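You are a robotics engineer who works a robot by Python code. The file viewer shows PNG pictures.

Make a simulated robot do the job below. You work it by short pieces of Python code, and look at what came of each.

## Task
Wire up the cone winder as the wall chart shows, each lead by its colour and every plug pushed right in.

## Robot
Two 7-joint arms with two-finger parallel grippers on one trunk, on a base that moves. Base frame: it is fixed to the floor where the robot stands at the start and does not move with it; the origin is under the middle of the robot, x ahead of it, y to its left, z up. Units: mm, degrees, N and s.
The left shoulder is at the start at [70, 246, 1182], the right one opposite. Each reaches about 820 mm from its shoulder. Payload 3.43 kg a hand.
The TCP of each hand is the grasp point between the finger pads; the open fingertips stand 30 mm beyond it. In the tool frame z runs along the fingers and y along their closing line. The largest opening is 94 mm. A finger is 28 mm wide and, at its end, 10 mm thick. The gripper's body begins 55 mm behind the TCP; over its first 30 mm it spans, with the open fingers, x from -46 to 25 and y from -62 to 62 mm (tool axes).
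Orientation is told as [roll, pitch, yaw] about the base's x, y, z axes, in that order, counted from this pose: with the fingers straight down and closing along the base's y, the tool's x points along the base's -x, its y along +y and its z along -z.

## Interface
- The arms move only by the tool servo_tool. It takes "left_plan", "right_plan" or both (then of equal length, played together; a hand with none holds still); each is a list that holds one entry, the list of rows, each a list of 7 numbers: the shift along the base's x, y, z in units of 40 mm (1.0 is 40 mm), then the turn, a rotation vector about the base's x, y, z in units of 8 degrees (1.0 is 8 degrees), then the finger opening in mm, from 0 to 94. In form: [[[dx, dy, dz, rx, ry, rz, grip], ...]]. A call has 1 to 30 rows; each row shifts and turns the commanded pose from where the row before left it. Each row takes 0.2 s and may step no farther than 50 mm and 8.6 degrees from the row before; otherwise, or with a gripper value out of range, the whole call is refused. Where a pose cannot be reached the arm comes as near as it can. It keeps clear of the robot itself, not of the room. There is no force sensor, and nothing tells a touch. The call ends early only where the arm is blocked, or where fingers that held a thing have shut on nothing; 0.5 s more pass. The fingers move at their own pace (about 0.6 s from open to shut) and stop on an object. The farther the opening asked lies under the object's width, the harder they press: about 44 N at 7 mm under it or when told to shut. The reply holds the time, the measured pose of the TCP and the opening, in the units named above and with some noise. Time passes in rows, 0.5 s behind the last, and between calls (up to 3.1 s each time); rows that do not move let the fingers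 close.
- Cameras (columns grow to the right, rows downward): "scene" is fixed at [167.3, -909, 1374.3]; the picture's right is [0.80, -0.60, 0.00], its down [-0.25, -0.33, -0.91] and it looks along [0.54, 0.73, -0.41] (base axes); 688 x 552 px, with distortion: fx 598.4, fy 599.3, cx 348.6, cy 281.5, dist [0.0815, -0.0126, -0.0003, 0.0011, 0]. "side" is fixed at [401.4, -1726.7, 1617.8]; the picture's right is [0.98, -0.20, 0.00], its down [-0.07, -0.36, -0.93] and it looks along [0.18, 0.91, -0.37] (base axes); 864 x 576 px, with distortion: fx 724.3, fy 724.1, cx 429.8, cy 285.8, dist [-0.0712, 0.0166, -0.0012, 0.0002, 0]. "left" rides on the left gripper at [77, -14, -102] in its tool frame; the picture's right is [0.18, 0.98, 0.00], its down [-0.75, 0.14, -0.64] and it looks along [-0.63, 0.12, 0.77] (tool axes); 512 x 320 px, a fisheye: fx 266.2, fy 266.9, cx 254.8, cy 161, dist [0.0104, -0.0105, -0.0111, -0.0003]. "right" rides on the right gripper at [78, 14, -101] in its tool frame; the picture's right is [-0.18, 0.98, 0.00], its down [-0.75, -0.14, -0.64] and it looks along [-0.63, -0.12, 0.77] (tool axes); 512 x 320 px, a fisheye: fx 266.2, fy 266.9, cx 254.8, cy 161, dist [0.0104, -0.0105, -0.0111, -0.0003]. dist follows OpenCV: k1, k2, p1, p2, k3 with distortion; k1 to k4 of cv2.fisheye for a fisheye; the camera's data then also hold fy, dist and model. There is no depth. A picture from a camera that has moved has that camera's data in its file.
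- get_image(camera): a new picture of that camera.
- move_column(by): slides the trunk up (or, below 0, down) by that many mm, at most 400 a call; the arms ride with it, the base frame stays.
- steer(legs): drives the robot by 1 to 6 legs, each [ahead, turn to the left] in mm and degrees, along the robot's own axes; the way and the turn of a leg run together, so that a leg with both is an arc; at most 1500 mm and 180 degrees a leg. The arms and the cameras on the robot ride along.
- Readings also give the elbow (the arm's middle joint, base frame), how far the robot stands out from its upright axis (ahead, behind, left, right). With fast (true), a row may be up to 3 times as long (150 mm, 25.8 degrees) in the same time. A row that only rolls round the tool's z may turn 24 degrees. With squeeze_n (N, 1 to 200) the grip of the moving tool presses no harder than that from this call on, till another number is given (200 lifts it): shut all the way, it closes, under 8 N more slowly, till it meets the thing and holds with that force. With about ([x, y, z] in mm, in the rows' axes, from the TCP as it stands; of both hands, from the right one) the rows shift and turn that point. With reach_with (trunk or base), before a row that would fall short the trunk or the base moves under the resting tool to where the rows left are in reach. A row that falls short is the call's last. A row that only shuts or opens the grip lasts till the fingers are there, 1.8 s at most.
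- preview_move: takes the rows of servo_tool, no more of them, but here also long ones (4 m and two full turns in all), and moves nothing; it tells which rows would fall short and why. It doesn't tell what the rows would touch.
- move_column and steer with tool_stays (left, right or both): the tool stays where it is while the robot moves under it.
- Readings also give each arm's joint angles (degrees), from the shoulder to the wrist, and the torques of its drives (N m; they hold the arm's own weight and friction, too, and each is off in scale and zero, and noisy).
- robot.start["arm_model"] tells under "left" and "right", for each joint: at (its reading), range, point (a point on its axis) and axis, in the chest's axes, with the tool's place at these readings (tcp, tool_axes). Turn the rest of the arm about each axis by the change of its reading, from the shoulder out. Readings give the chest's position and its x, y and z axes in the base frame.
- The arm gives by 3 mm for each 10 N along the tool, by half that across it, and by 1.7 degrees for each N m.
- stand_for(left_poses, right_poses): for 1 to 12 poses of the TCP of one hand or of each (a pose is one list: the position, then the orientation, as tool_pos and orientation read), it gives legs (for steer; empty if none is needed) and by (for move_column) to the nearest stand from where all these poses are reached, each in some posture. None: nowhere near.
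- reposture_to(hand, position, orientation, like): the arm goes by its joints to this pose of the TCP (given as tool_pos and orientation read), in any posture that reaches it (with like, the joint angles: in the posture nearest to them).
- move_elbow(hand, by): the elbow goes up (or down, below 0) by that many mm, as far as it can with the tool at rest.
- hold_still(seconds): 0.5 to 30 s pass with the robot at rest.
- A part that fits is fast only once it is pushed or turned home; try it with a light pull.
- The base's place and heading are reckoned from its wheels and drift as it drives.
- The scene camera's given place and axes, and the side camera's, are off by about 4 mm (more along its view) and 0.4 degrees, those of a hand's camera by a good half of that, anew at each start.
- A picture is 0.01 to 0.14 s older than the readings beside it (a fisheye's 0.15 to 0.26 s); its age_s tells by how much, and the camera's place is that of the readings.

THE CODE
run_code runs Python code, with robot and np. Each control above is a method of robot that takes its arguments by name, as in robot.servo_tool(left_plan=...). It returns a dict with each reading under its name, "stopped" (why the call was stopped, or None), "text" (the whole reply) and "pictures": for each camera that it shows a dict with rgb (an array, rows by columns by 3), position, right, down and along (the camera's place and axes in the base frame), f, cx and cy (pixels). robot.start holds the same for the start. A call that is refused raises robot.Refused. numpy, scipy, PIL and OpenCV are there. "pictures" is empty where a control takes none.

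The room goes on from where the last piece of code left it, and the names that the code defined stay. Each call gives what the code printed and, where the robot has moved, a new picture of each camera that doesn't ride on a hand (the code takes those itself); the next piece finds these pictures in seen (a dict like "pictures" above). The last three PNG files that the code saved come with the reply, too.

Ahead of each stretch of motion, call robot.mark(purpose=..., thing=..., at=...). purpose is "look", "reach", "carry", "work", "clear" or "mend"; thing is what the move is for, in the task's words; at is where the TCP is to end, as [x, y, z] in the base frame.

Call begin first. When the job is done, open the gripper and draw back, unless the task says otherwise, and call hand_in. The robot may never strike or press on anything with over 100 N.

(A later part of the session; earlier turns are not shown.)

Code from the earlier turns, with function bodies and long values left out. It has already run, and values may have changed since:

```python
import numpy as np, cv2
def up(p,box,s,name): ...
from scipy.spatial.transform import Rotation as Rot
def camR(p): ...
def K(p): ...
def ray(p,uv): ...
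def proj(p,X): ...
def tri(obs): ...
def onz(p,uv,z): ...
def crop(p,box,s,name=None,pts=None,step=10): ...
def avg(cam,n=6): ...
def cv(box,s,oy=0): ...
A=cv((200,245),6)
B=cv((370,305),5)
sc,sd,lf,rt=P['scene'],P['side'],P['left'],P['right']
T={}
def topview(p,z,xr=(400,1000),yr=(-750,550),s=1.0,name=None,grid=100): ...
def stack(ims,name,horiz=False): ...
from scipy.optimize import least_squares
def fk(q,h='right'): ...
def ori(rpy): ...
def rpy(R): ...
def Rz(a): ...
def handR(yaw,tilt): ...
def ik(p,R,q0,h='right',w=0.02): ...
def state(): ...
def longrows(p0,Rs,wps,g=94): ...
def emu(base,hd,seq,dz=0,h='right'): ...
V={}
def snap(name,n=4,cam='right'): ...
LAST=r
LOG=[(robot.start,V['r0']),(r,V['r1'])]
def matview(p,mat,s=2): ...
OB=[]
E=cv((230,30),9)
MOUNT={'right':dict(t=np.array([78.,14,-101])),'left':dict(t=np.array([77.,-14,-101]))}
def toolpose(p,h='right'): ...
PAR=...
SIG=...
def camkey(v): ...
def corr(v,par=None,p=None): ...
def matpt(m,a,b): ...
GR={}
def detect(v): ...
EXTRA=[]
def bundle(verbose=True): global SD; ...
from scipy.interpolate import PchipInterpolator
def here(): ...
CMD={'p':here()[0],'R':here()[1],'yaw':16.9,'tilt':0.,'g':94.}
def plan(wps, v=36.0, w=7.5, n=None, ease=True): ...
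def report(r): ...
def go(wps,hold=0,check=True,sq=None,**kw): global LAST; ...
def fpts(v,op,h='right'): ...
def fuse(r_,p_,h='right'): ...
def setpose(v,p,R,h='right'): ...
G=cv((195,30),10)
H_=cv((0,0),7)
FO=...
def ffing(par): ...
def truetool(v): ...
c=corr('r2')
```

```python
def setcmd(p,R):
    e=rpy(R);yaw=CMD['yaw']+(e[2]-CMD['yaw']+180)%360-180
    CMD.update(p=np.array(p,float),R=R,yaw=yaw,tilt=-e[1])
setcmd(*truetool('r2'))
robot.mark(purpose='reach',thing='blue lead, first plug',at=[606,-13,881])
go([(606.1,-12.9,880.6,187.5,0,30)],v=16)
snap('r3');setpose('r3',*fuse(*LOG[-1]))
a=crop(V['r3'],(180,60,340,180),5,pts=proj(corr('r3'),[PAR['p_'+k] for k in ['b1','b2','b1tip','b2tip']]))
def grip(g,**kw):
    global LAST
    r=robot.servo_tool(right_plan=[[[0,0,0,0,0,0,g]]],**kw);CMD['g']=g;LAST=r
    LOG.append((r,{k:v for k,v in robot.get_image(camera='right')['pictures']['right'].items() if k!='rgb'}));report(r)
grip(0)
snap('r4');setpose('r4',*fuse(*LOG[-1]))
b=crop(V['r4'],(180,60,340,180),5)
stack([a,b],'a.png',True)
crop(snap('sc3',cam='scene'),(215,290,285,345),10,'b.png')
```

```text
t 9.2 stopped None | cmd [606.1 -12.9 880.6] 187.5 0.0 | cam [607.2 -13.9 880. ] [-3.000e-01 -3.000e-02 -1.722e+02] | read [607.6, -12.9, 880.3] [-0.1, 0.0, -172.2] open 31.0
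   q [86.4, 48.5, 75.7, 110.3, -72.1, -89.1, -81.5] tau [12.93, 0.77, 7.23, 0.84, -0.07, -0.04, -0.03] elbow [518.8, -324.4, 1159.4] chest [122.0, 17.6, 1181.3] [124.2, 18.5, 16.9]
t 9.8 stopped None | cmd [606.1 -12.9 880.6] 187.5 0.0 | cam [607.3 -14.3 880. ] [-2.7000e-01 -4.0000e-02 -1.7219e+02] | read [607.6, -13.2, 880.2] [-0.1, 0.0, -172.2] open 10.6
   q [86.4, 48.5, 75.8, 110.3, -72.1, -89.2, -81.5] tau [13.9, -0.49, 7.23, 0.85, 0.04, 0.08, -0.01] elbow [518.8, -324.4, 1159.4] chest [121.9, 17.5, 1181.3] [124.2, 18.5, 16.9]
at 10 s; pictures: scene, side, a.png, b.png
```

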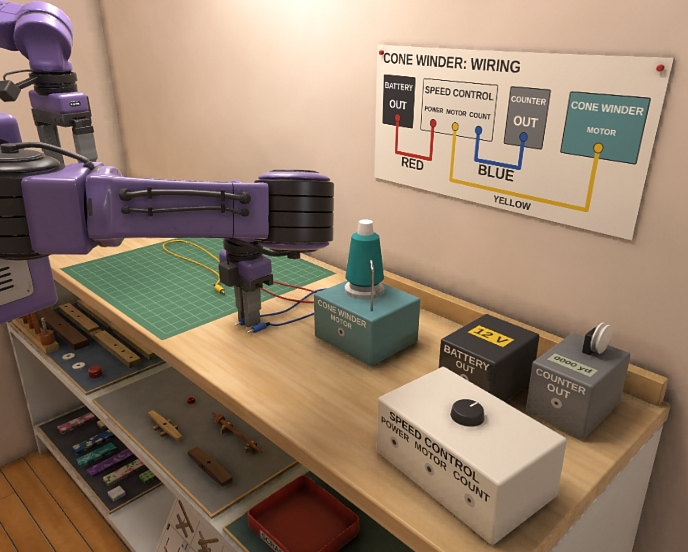

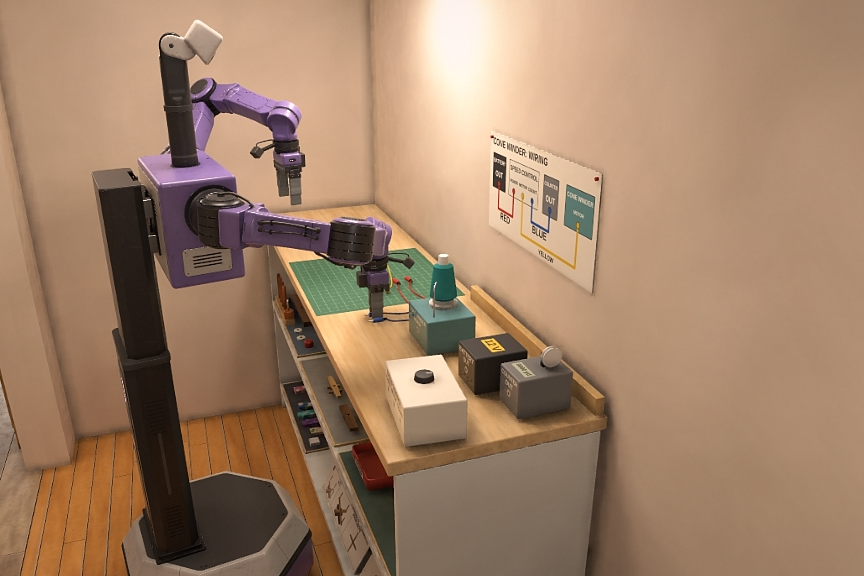

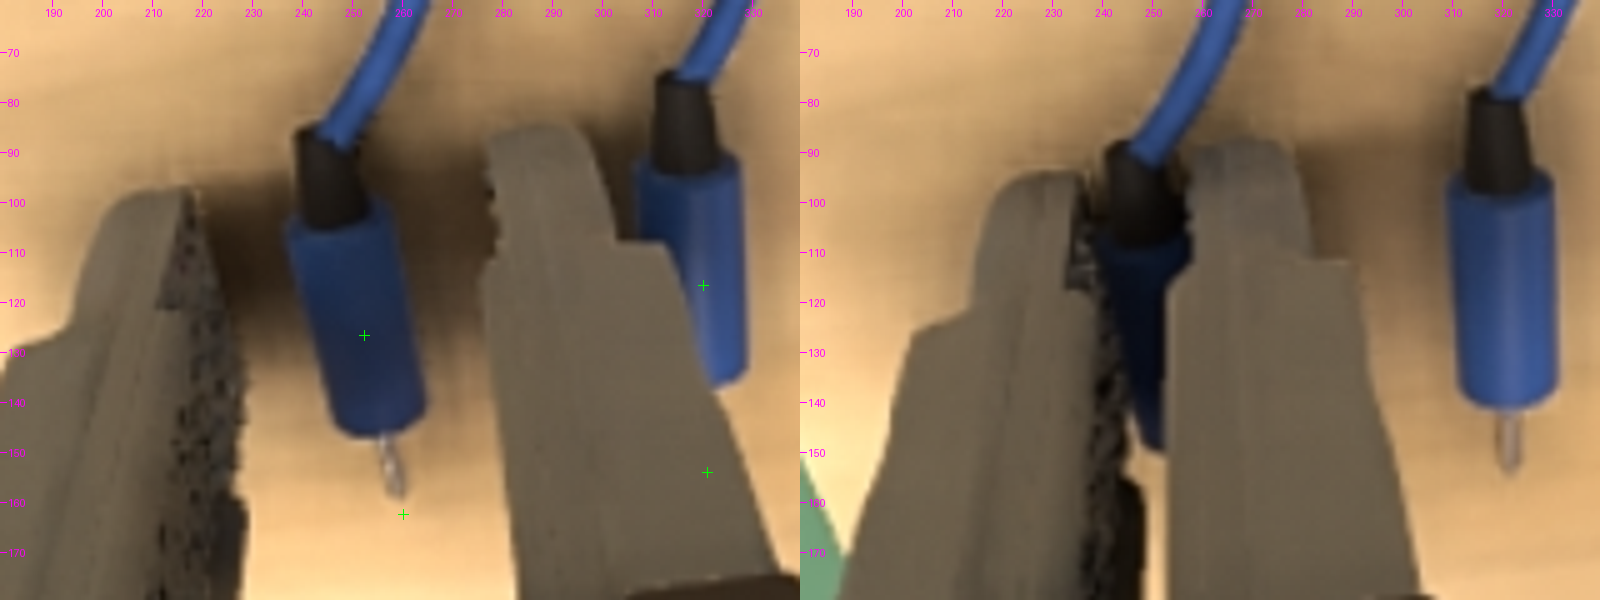

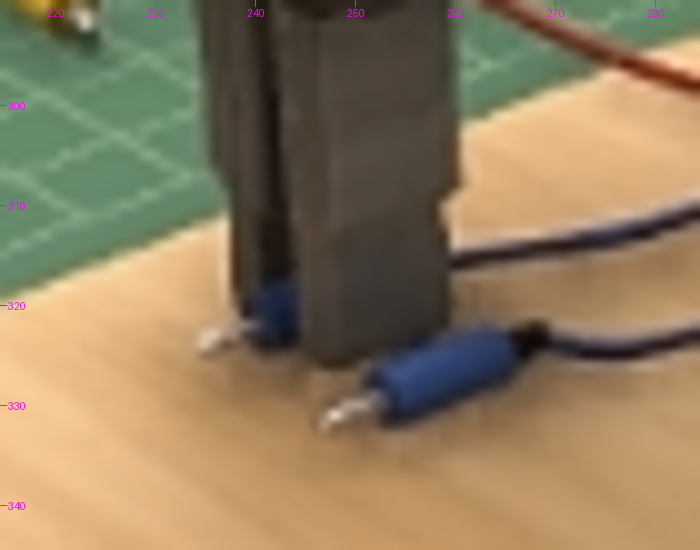

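```python
SIG['v_r2']=np.array([1.5,1.5,1.5,.5,.5,.5])
I_=lambda x,y:cv((180,60),5)(x-800,y)
OB+=[('r4','b2tip',I_(1509,476),.8),('r4','b2',I_(1504,289),.8)]
def blob(p,uv,r=3,dark=True):
    g=p['rgb'].astype(float).mean(2);u,v=uv
    for _ in range(8):
        d=np.arange(-r,r+.01,.25);X,Y=np.meshgrid(u+d,v+d);w=cv2.remap(g.astype(np.float32),X.astype(np.float32),Y.astype(np.float32),cv2.INTER_CUBIC)
        m=np.hypot(X-u,Y-v)<=r;w=w if dark else -w;th=(np.percentile(w[m],80)+w[m].min())/2;ww=np.clip(th-w,0,None)*m
        u,v=(X*ww).sum()/ww.sum(),(Y*ww).sum()/ww.sum()
    return float(u),float(v)
detect('r4');bundle();detect('r4');bundle(False)
print(truetool('r4')[0],rpy(truetool('r4')[1]))
for k in ['b1','b1tip','s_ftl','s_ftr','s_btl','s_btr','w_sock','b_sock','c_sock']: print(k,PAR['p_'+k].round(1))
def onplane(p,uv,p0,yaw):
    o,d=ray(p,uv);n=Rz(yaw)[:,0];return o+d*((p0-o)@n)/(d@n)
SUV={k:blob(sc,B(*a)) for k,a in dict(POWER=(121,685),MOTOR=(296,821),COUNT=(497,976)).items()}
for k in SUV:
    T[k]=onplane(corr('sc0'),SUV[k],(PAR['p_s_ftl']+PAR['p_s_ftr'])/2,2.0);print(k,SUV[k],T[k].round(1))
p,R=truetool('r4')
print('tip in tool',R.T@(PAR['p_b1tip']-p),R.T@(PAR['p_b1']-p))
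c=corr('r1');pl=[E(*a) for a in [(438,340),(385,395),(355,470),(355,560),(385,660),(420,770),(447,870),(450,980),(420,1050),(335,1070),(255,1040),(200,950),(170,820),(160,680),(165,540),(190,420),(249,345)]]
print('blue length',np.linalg.norm(np.diff([onz(c,u,852) for u in pl],axis=0),axis=1).sum())
stack([crop(sc,(int(u)-12,int(v)-12,int(u)+12,int(v)+12),12,pts=[(u,v)]) for u,v in list(SUV.values())+[blob(sc,B(931,490)),blob(sc,A(846,521))]],'a.png',True)
```

```text
cam_sc [ 1.73 -1.35 -0.95 -0.15  0.02  0.33] [2.05 1.26 2.17 0.04 0.11 0.06]
cam_sd [-2.13  2.84 -1.67 -0.03 -0.21 -0.24] [3.58 2.25 4.22 0.06 0.11 0.1 ]
cam_r [ 2.57  4.14  3.61 -0.09  0.02  0.17] [0.3  0.56 0.99 0.08 0.09 0.1 ]
cam_l [ 1.57 -1.66  4.47  0.01 -0.19  0.1 ] [1.03 1.11 1.13 0.09 0.11 0.12]
odo [ 0.8  -0.25 -0.11] [0.88 1.05 0.09]
mat [467.08  35.07   8.17 849.27  24.17  25.36] [0.51 0.49 0.12 1.08 0.05 0.05]
l0 grid rms 0.23 83 [ 0.2  -0.04  0.14  0.02 -0.02 -0.02]
l1 grid rms 0.13 141 [-0.11 -0.05  0.   -0.02 -0.01  0.04]
r0 grid rms 0.15 123 [-0.21  0.27 -0.24  0.02  0.    0.  ]
r1 grid rms 0.16 131 [0.46 0.09 0.29 0.06 0.03 0.04]
r2 grid rms 0.07 68 [ 1.68  0.23 -0.55 -0.04  0.3  -0.49]
r4 grid rms 0.08 40 [ 0.04  0.06  0.11 -0.03 -0.03 -0.01]
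sc0 grid rms 0.1 162 [0.]
sd0 grid rms 0.27 42 [0.]
[606.90627793 -13.51126312 880.0861279 ] [-1.32459613e-01  4.58699173e-02 -1.72180834e+02]
b1 [601.3 -13.9 855.9]
b1tip [575.2 -17.4 856.2]
s_ftl [ 571.3 -431.5  933.6]
s_ftr [ 577.6 -618.4  934. ]
s_btl [ 688.4 -427.1  934.6]
s_btr [ 695.1 -614.7  934.4]
w_sock [ 679.9 -201.2  888.8]
b_sock [ 743.4 -418.3  888.2]
c_sock [ 801.5 -531.7  888.9]
POWER (393.64323607372967, 441.6812387289937) [ 572.3 -463.4  886.6]
MOTOR (428.76439565969395, 468.81222463098663) [ 574.4 -523.8  886.6]
COUNT (468.66204740346546, 499.8085537435688) [ 576.5 -583.9  886.5]
tip in tool [-31.95263699  -0.40228078  23.8310687 ] [-5.6789973  -0.27987289 24.19994504]
blue length 414.4503116699974
at 10 s; pictures: a.png
```

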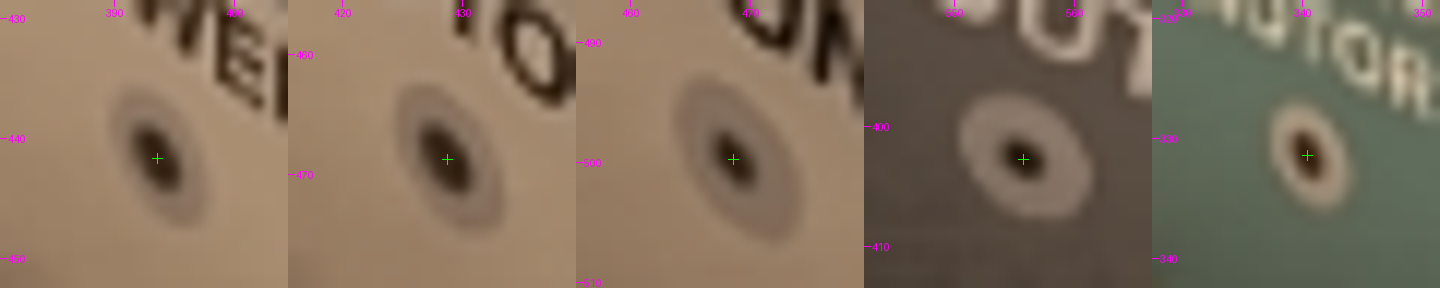

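```python
setcmd(*truetool('r4'))
robot.mark(purpose='carry',thing='blue lead, first plug, to COUNT on the speed control',at=[531,-587,913])
go([(603,-16,925,184,0,0),(545,-110,965,125,0,0),(505,-330,955,55,0,0),(510,-530,925,6,0,0),(531,-586.8,912.8,2,0,0)],hold=2)
def shot(v):
    snap(v);setpose(v,*fuse(*LOG[-1]));return V[v]
shot('r5');snap('sc5',cam='scene');snap('sd5',cam='side')
crop(V['r5'],(0,0,512,320),3,'a.png',step=20,pts=proj(corr('r5'),[T[k] for k in SUV]))
stack([crop(V['sc5'],(405,460,495,550),9),crop(V['sd5'],(360,385,420,445),13)],'b.png',True)
```

```text
t 16.8 stopped None | cmd [ 531.  -586.8  912.8] 2.0 0.0 | cam [ 530.6 -586.1  911.5] [0.1  0.1  1.98] | read [530.5, -586.3, 911.5] [0.1, 0.2, 2.0] open 10.7
   q [107.8, 123.8, 70.8, 91.5, -67.1, -104.2, 17.2] tau [0.3, -5.06, 7.76, 1.39, -0.01, -0.04, -0.03] elbow [214.0, -479.9, 1131.0] chest [122.0, 17.4, 1182.1] [124.2, 18.5, 16.9]
at 17 s; pictures: scene, side, a.png, b.png
```

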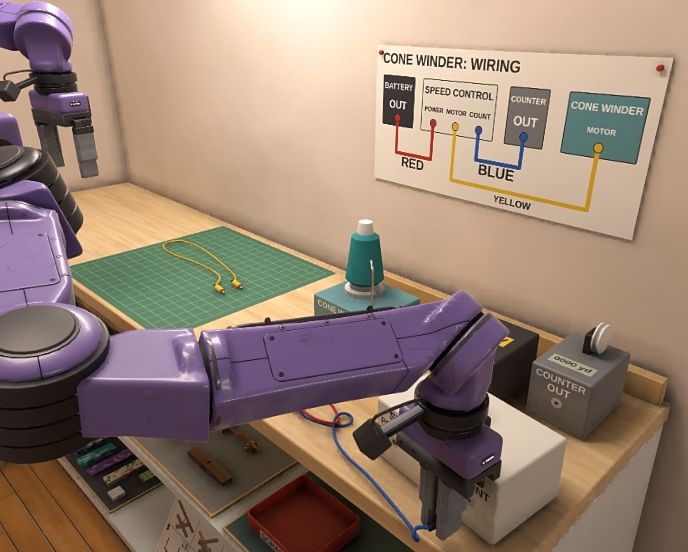

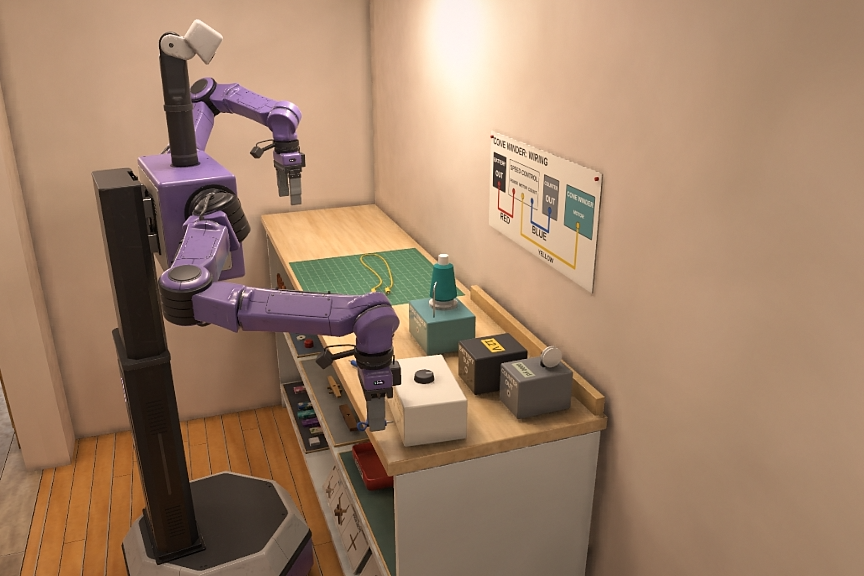

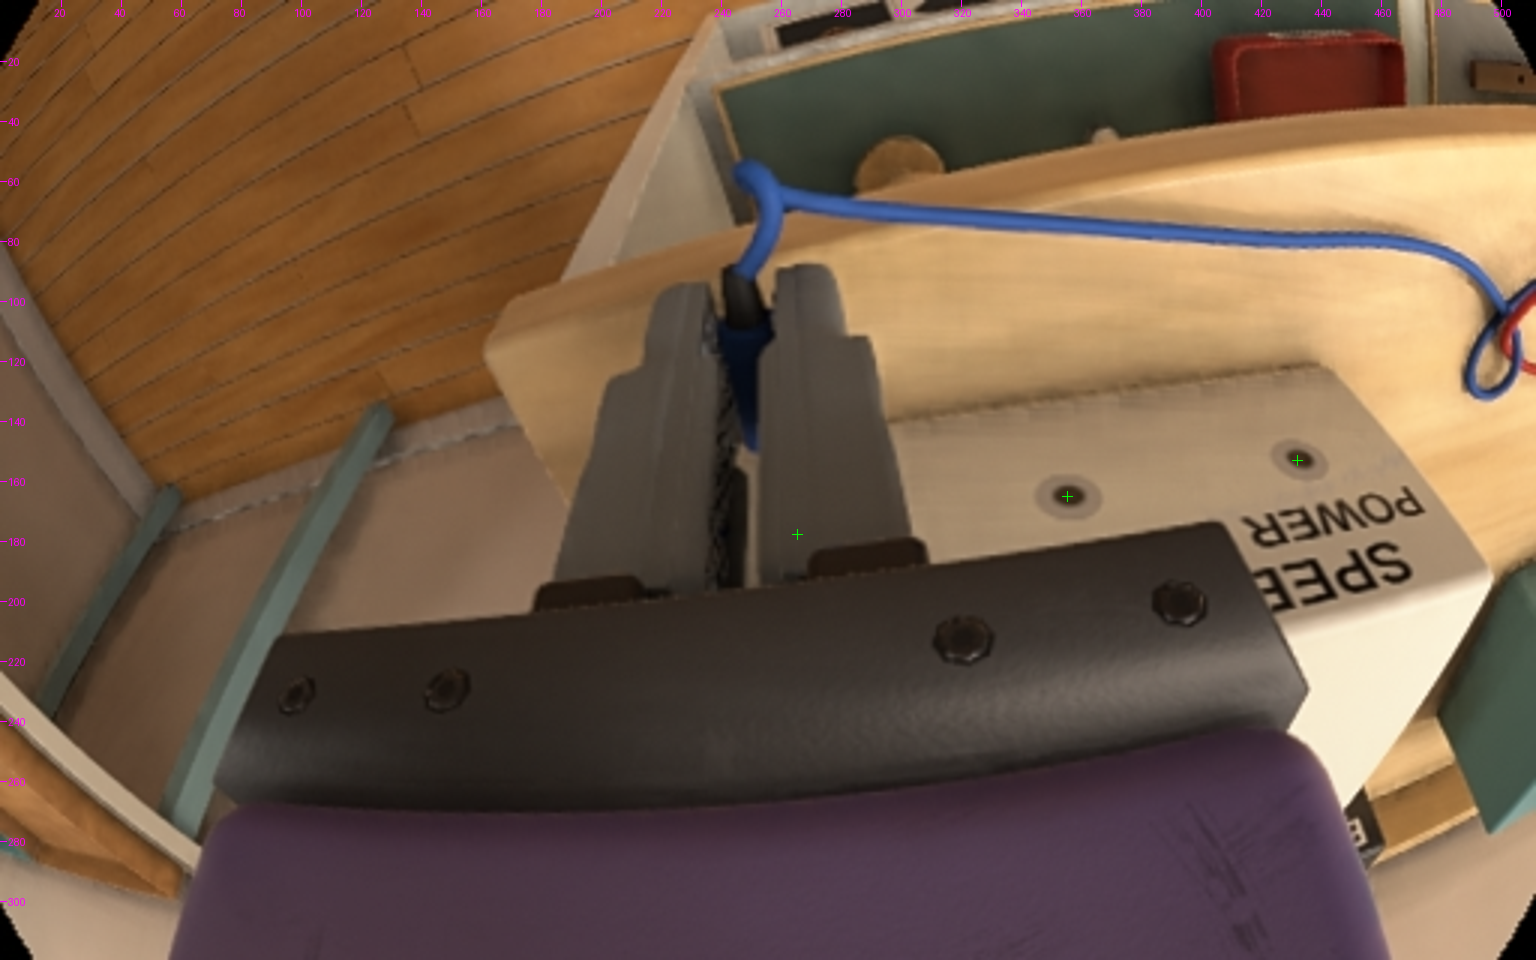

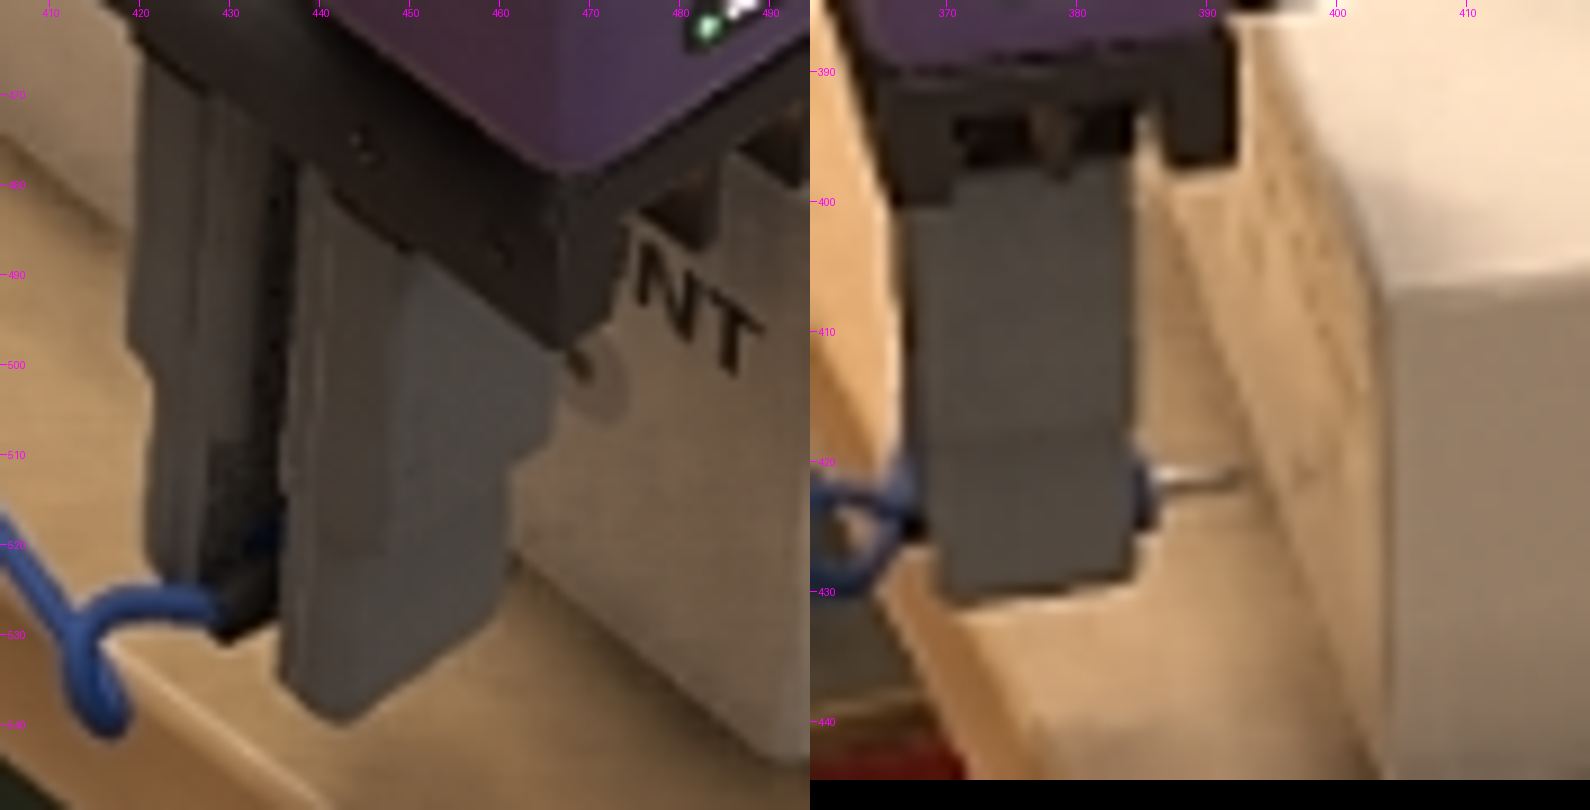

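```python
for k in SUV: OB.append(('sc0',k,SUV[k],.15))
OB+=[('r5','MOTOR',blob(V['r5'],(355.5,164.7),7),.2),('r5','POWER',blob(V['r5'],(432.7,152.7),6),.2)]
def fline(par):
    a,b,c=[par['p_'+k] for k in SUV];m=(a+c)/2-b
    return np.r_[m/[.05,.15,.05],(a[2]-c[2])/.1]
EXTRA.append((fline,['p_'+k for k in SUV]))
bundle()
p,R=truetool('r5');print(p,rpy(R),PAR['v_r5'])
for k in SUV: print(k,PAR['p_'+k].round(1),R.T@(PAR['p_'+k]-p))
d=PAR['p_POWER']-PAR['p_COUNT'];print('yaw',np.degrees(np.arctan2(-d[0],d[1])))
tip=np.array([-32,0,24.3]);pts=[p+R@tip,p+R@(tip+[14,0,0]),PAR['p_COUNT'],PAR['p_MOTOR'],PAR['p_POWER']]
stack([crop(V['sd5'],(375,400,410,435),20,pts=proj(corr('sd5'),pts)),crop(V['r4'],(225,80,275,165),8),crop(V['r5'],(225,80,275,165),8)],'a.png',True)
crop(snap('l2',cam='left'),(0,0,256,200),5,'b.png')
```

```text
cam_sc [ 1.15 -1.27 -0.39 -0.15  0.01  0.32] [1.29 1.13 1.43 0.04 0.08 0.05]
cam_sd [-2.92  2.87 -0.67 -0.02 -0.23 -0.25] [2.71 2.12 3.25 0.06 0.09 0.09]
cam_r [ 2.6   4.18  3.78 -0.11  0.04  0.15] [0.29 0.56 0.91 0.08 0.08 0.08]
cam_l [ 1.59 -1.63  4.7   0.01 -0.17  0.08] [0.9  1.09 1.   0.09 0.11 0.1 ]
odo [ 0.74 -0.08 -0.11] [0.77 0.96 0.09]
mat [467.03  35.21   8.14 849.18  24.16  25.36] [0.47 0.44 0.08 1.04 0.03 0.04]
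l0 grid rms 0.23 83 [ 0.17 -0.04  0.14  0.02 -0.01 -0.03]
l1 grid rms 0.13 141 [-0.08 -0.05  0.01 -0.02 -0.01  0.04]
r0 grid rms 0.15 123 [-0.18  0.23 -0.21  0.02  0.    0.  ]
r1 grid rms 0.16 131 [0.55 0.   0.34 0.06 0.02 0.04]
r2 grid rms 0.07 68 [ 1.62  0.25 -0.48 -0.02  0.3  -0.49]
r4 grid rms 0.1 39 [ 0.03  0.12  0.03 -0.04 -0.03 -0.01]
sc0 grid rms 0.1 162 [0.]
sd0 grid rms 0.27 42 [0.]
[ 530.122528   -586.1725424   911.78379274] [0.11473187 0.13892294 2.00836913] [-0.05323973  0.01292644  0.04781033  0.00063912  0.00755547 -0.00571801]
POWER [ 571.3 -463.8  887.5] [-45.53045298 120.83430893  24.39405927]
MOTOR [ 573.4 -523.9  887.5] [-45.47076784  60.63929758  24.27260816]
COUNT [ 575.4 -584.   887.5] [-45.40471832   0.50088003  24.15374496]
yaw 1.9485011680231743
at 17 s; pictures: a.png, b.png
```

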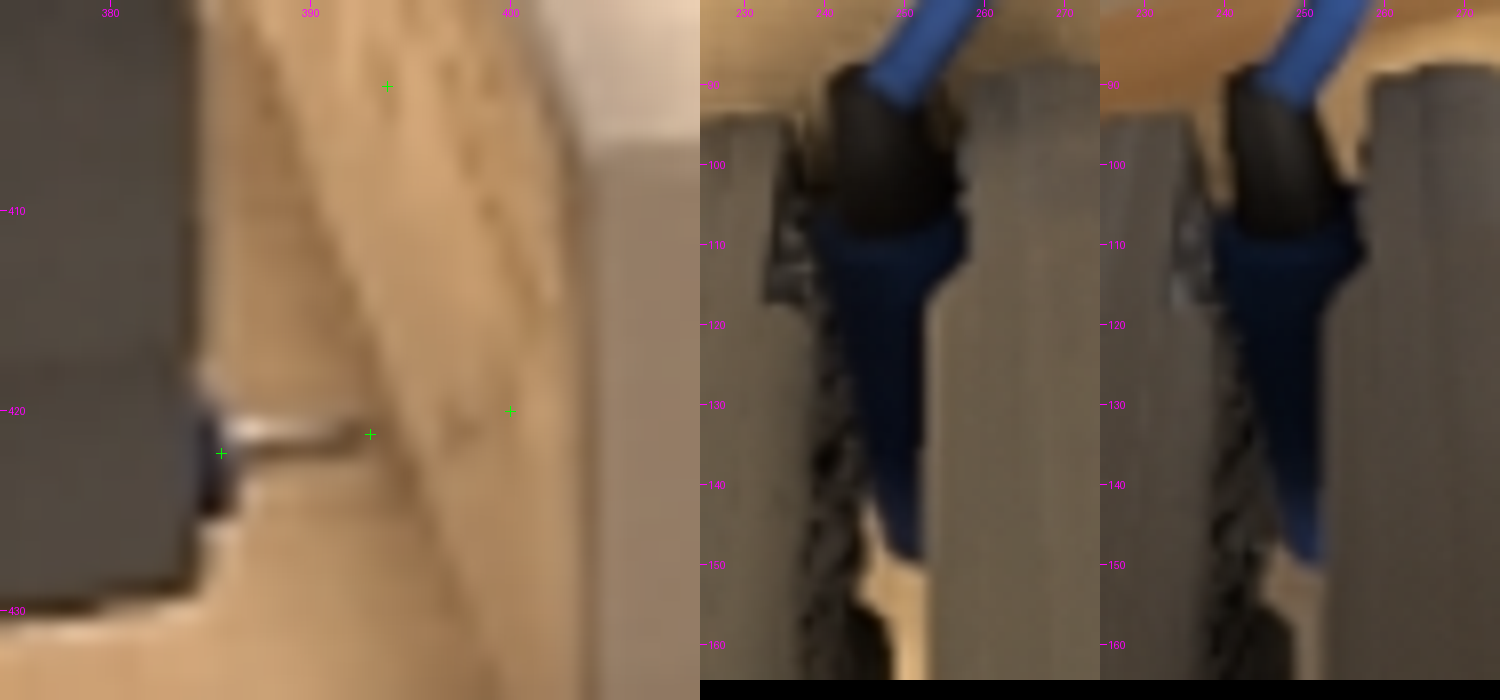

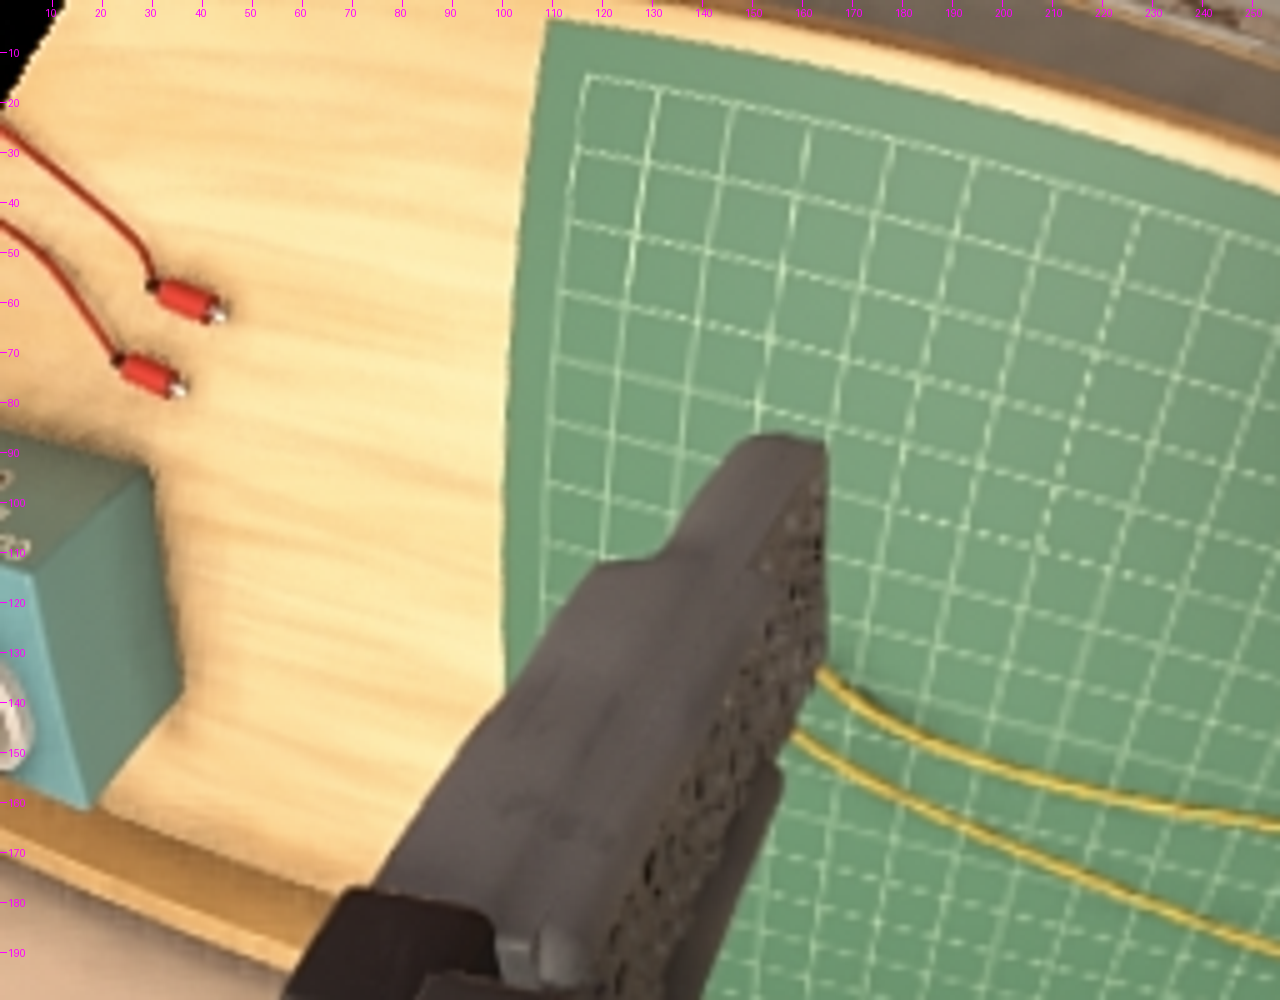

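```python
setcmd(*truetool('r5'))
def tcp_for(sock,yaw,tilt,tip,depth):
    return np.r_[sock+Rz(yaw)[:,0]*depth-handR(yaw,tilt)@tip,yaw,tilt]
tip=np.array([-32,-0.1,24.3]);S=PAR['p_COUNT'].copy()
robot.mark(purpose='work',thing='blue plug into COUNT on the speed control',at=[float(a) for a in tcp_for(S,2,0,tip,14)[:3].round()])
go([np.r_[tcp_for(S,2,0,tip,-6),0],np.r_[tcp_for(S,2,0,tip,7),0]],v=4,hold=1)
def check(v,keys=('MOTOR','POWER'),r=7):
    c=corr(v);out=[]
    for k in keys:
        u=proj(c,PAR['p_'+k])[0];b=blob(V[v],u,r);out.append(b);print(k,'pred',u.round(1),'seen',np.round(b,1))
    return out
def relpose(v,keys=('MOTOR','POWER'),r=7):
    # shift of the hand, relative to the fused reading, that explains the seen sockets
    bs=check(v,keys,r);c=corr(v)
    def f(d):
        q=dict(c);q['position']=c['position']+d
        return np.r_[((proj(q,[PAR['p_'+k] for k in keys])-bs)/.3).ravel(),d/.8]
    d=least_squares(f,np.zeros(3)).x;p,R=truetool(v);print('shift',d.round(2));return p+d,R
shot('r6');snap('sc6',cam='scene');snap('sd6',cam='side')
p,R=relpose('r6');print('socket in tool',R.T@(S-p))
def diffim(a,b,box,s): return crop(np.abs(V[a]['rgb'].astype(float)-V[b]['rgb'])*3,box,s)
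stack([crop(V['sd6'],(375,400,410,435),18),crop(V['r6'],(225,80,275,175),7),diffim('sc6','sc5',(480,410,570,550),5)],'a.png',True)
```

```text
t 18.8 stopped None | cmd [ 550.4 -584.8  911.8] 2.0 0.0 | cam [ 549.4 -585.   913.8] [0.06 0.04 2.07] | read [550.4, -585.7, 913.7] [0.2, 0.1, 2.0] open 10.7
   q [108.2, 119.7, 69.6, 88.1, -66.3, -103.2, 17.2] tau [1.92, -6.09, 7.41, 0.52, -0.25, 0.41, 0.01] elbow [231.4, -484.3, 1134.3] chest [122.1, 18.3, 1182.8] [124.2, 18.5, 16.9]
MOTOR pred [356.  138.2] seen [356.9 142. ]
POWER pred [436.9 127.5] seen [437.5 131. ]
shift [-1.89 -0.28 -1.32]
socket in tool [-27.40335162   0.28265088  25.06206769]
at 19 s; pictures: scene, side, a.png
```

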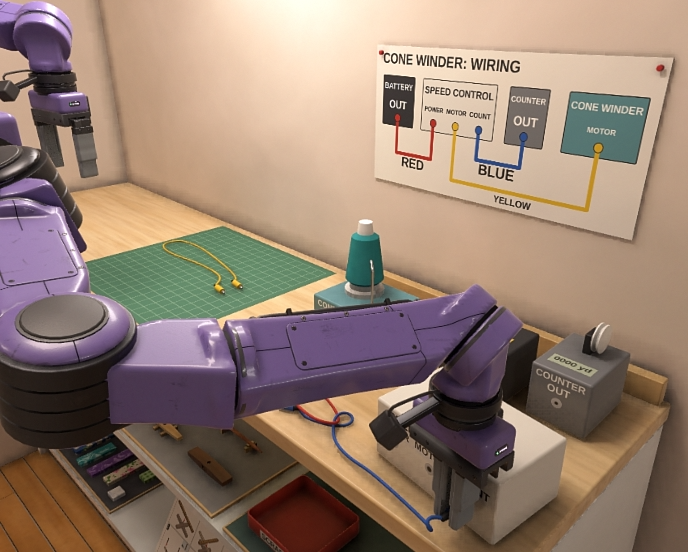

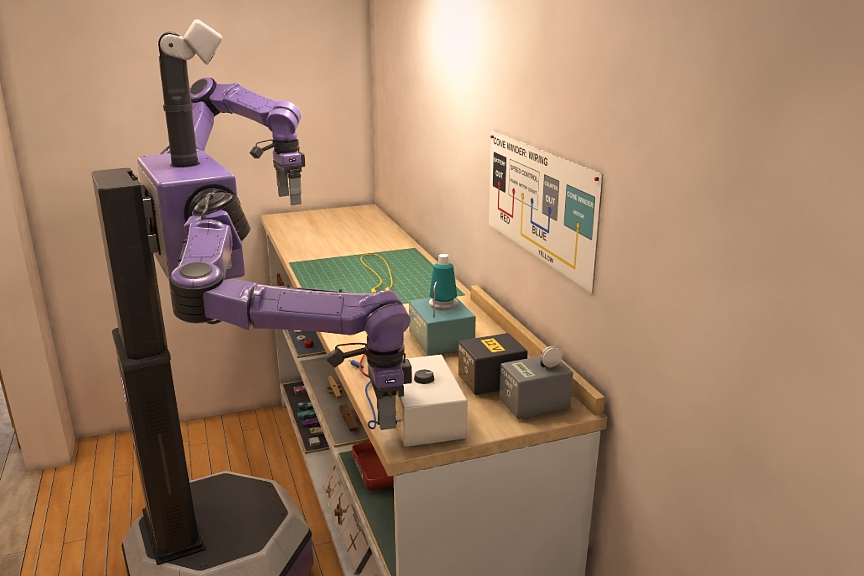

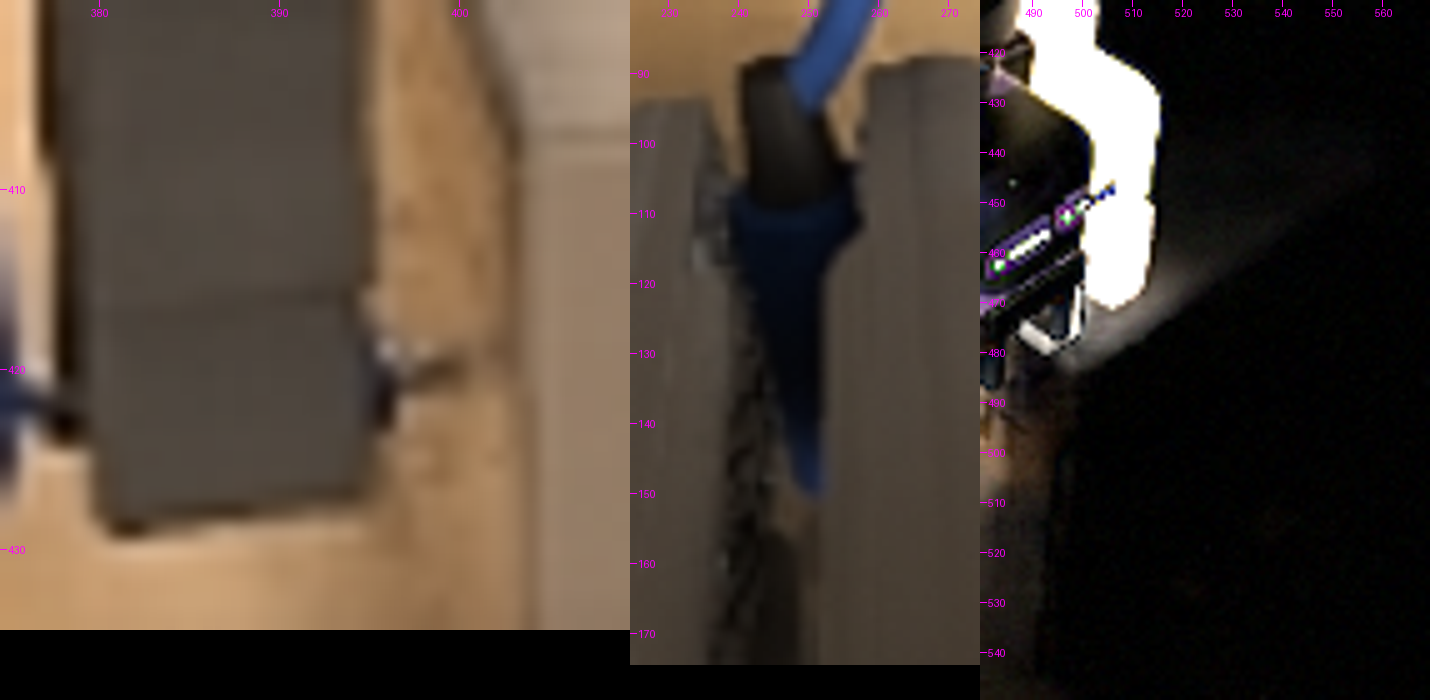

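```python
def force(r,r0):
    q=np.array(r['right_joint angles']);Cx=np.array(r['chest axes']).T
    def pt(q): a,Bm,_=fk(q);return Cx@(a+Bm@np.array([-20,0,24.]))
    J=np.array([(pt(q+np.eye(7)[i]*.01)-pt(q))/np.radians(.01)/1000 for i in range(7)])
    dt=np.array(r['right_joint torques'])-r0['right_joint torques'];sg=np.array([1.5,1.5,1,1,.08,.08,.05])
    F=np.linalg.lstsq(np.vstack([J/sg[:,None],np.eye(3)/20]),np.r_[dt/sg,0,0,0],rcond=None)[0]
    print('force by hand (along, left, up)',(Rz(CMD['yaw']).T@F).round(1))
FREE=LOG[-2][0];force(LAST,FREE)
go([np.r_[tcp_for(S,2,0,tip,17),0]],v=3,hold=2);force(LAST,FREE)
shot('r7');snap('sc7',cam='scene');snap('sd7',cam='side')
p,R=relpose('r7');print('socket in tool',R.T@(S-p))
stack([crop(V['sd7'],(375,400,410,435),18),crop(V['r7'],(225,80,275,175),7),diffim('sc7','sc5',(480,410,570,550),5)],'a.png',True)
```

```text
force by hand (along, left, up) [ 3.3 -2.  -2.7]
t 20.6 stopped None | cmd [ 560.4 -584.5  911.8] 2.0 0.0 | cam [ 558.1 -584.6  913.7] [-0.12  0.14  1.98] | read [555.8, -583.9, 913.2] [-0.1, 0.2, 2.1] open 10.7
   q [108.3, 118.1, 68.9, 86.8, -66.4, -102.6, 17.5] tau [2.51, -7.83, 8.16, 1.94, 0.11, 1.47, 0.03] elbow [239.0, -484.0, 1139.2] chest [119.8, 19.1, 1182.1] [124.2, 18.5, 16.9]
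force by hand (along, left, up) [ 9.4 -1.8 -4.7]
MOTOR pred [356.  130.4] seen [357.8 130.5]
POWER pred [439.  120.2] seen [440. 120.]
shift [-0.01 -0.98 -0.06]
socket in tool [-19.18849603   0.47083989  25.74150458]
at 21 s; pictures: scene, side, a.png
```

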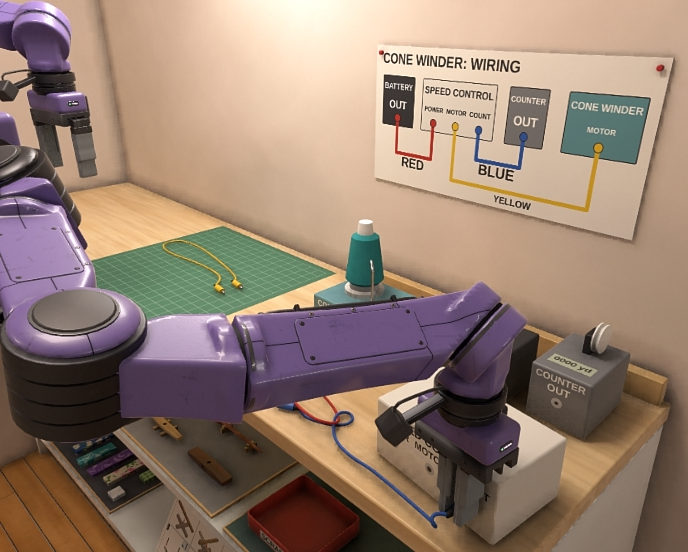

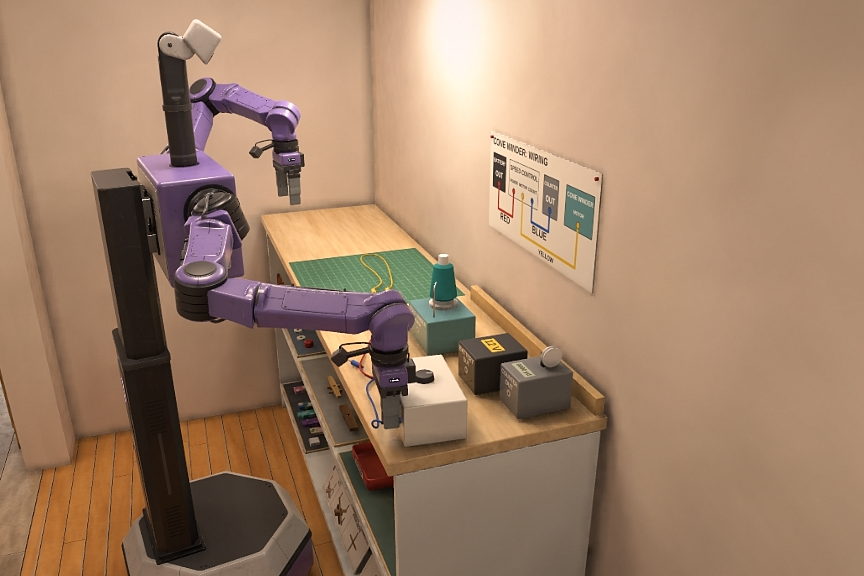

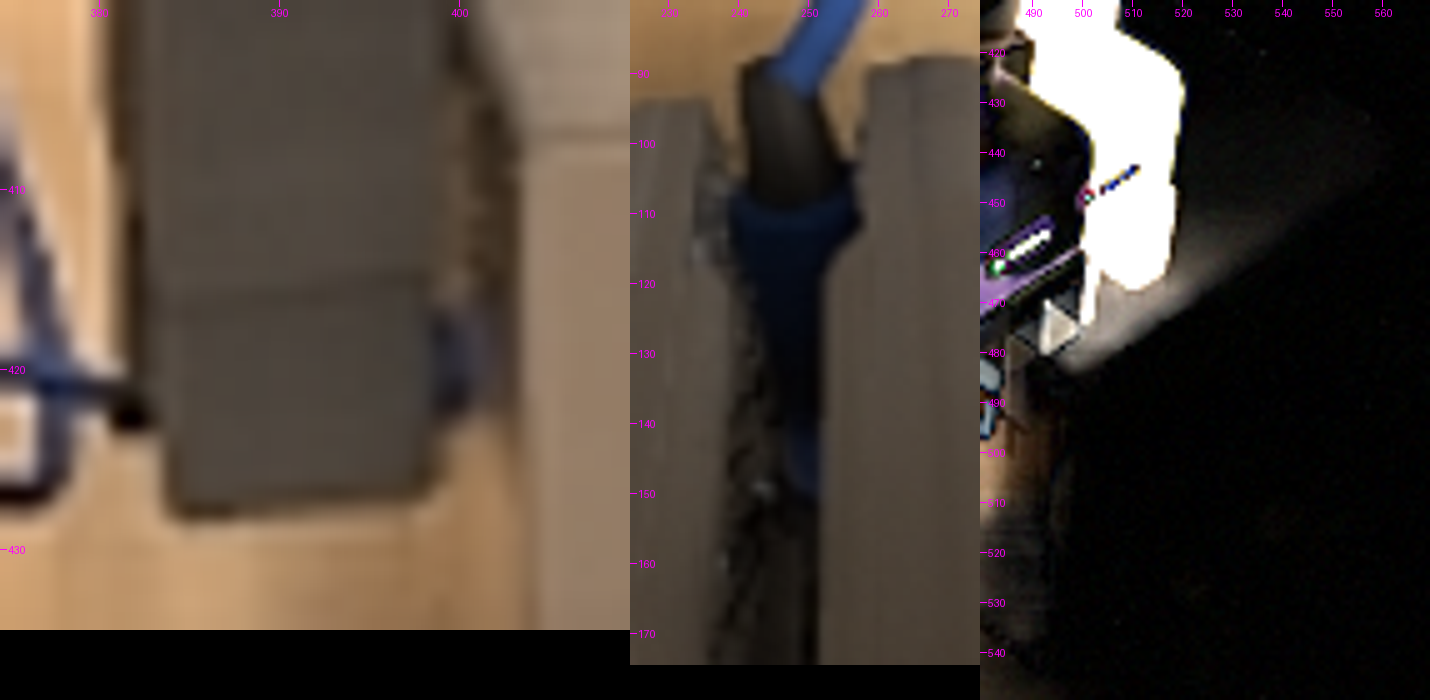

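```python
S[2]+=1.2
go([np.r_[tcp_for(S,2,0,tip,19.5),0]],v=2,hold=2);force(LAST,FREE)
shot('r8');snap('sc8',cam='scene');snap('sd8',cam='side')
p,R=relpose('r8');print('socket in tool',R.T@(PAR['p_COUNT']-p))
stack([crop(V['sd8'],(375,400,410,435),18),crop(V['r8'],(225,80,275,175),7),diffim('sc8','sc5',(480,410,570,550),5)],'a.png',True)
```

```text
t 21.5 stopped None | cmd [ 562.9 -584.4  913. ] 2.0 0.0 | cam [ 559.1 -586.   913.6] [-0.12  0.31  1.95] | read [558.6, -584.7, 913.8] [-0.2, 0.3, 2.1] open 10.7
   q [108.2, 117.6, 68.8, 86.4, -66.3, -102.6, 17.6] tau [3.99, -9.81, 8.94, 2.42, 0.42, 1.84, 0.02] elbow [244.2, -485.4, 1139.5] chest [119.4, 18.8, 1182.1] [124.2, 18.5, 16.8]
force by hand (along, left, up) [11.1 -0.8 -2.8]
MOTOR pred [357.7 127.7] seen [357.6 130.1]
POWER pred [440.6 117.8] seen [440.8 119.4]
shift [-0.89  0.24 -0.86]
socket in tool [-18.30828294   0.20744084  25.07776335]
at 22 s; pictures: scene, side, a.png
```

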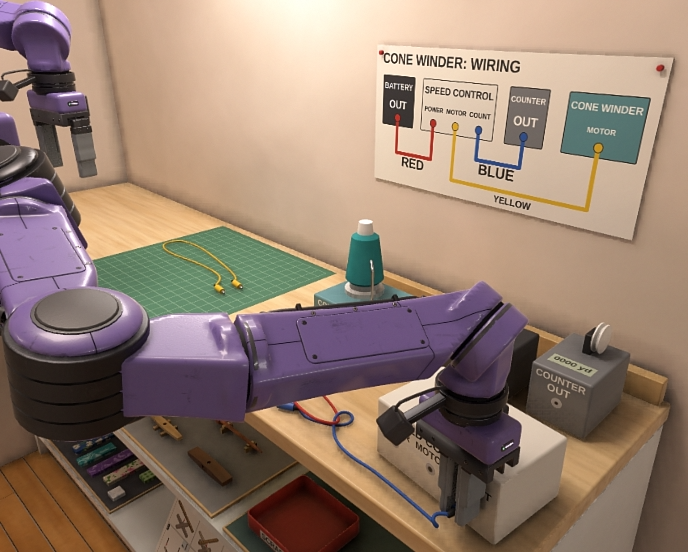

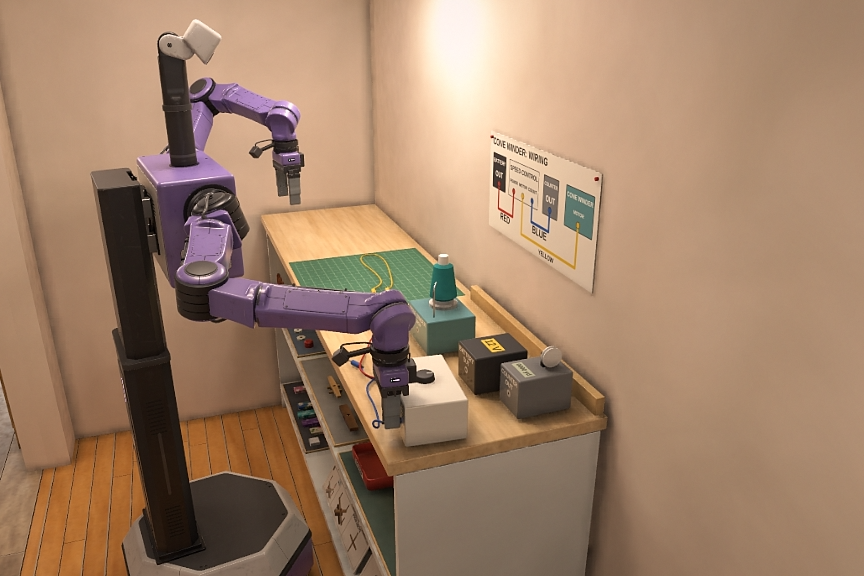

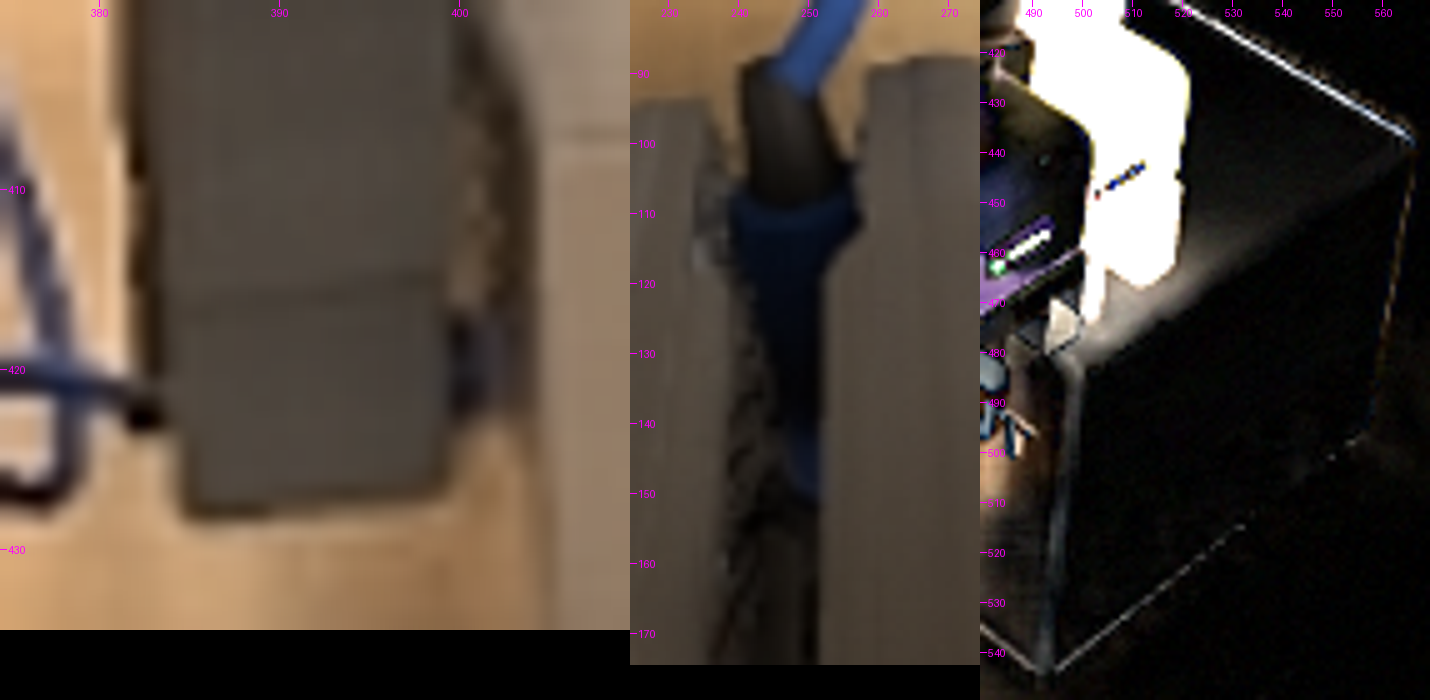

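```python
go([np.r_[tcp_for(S,2,0,tip,14.0),0]],v=2.5,hold=2);force(LAST,FREE)
shot('r9');snap('sc9',cam='scene');snap('sd9',cam='side')
p,R=relpose('r9');print('socket in tool',R.T@(PAR['p_COUNT']-p))
stack([crop(V['sd9'],(375,400,410,435),18),crop(V['r9'],(225,80,275,175),7),diffim('sc9','sc8',(480,410,570,550),5)],'a.png',True)
```

```text
t 23.0 stopped None | cmd [ 557.4 -584.6  913. ] 2.0 0.0 | cam [ 558.7 -585.1  914. ] [-0.34 -0.23  1.95] | read [558.7, -584.7, 913.6] [-0.3, -0.1, 1.9] open 10.7
   q [108.1, 118.3, 69.2, 87.2, -66.7, -102.3, 17.5] tau [2.15, -5.9, 6.92, 1.94, 0.46, 0.43, -0.08] elbow [240.9, -484.4, 1136.0] chest [121.9, 17.4, 1182.3] [124.3, 18.5, 16.9]
force by hand (along, left, up) [ 2.4  1.7 -2.5]
MOTOR pred [357.6 126.9] seen [357.4 129.9]
POWER pred [440.8 117.1] seen [441.  119.1]
shift [-1.07  0.34 -1.11]
socket in tool [-17.99681409   0.07398522  25.07674446]
at 23 s; pictures: scene, side, a.png
```

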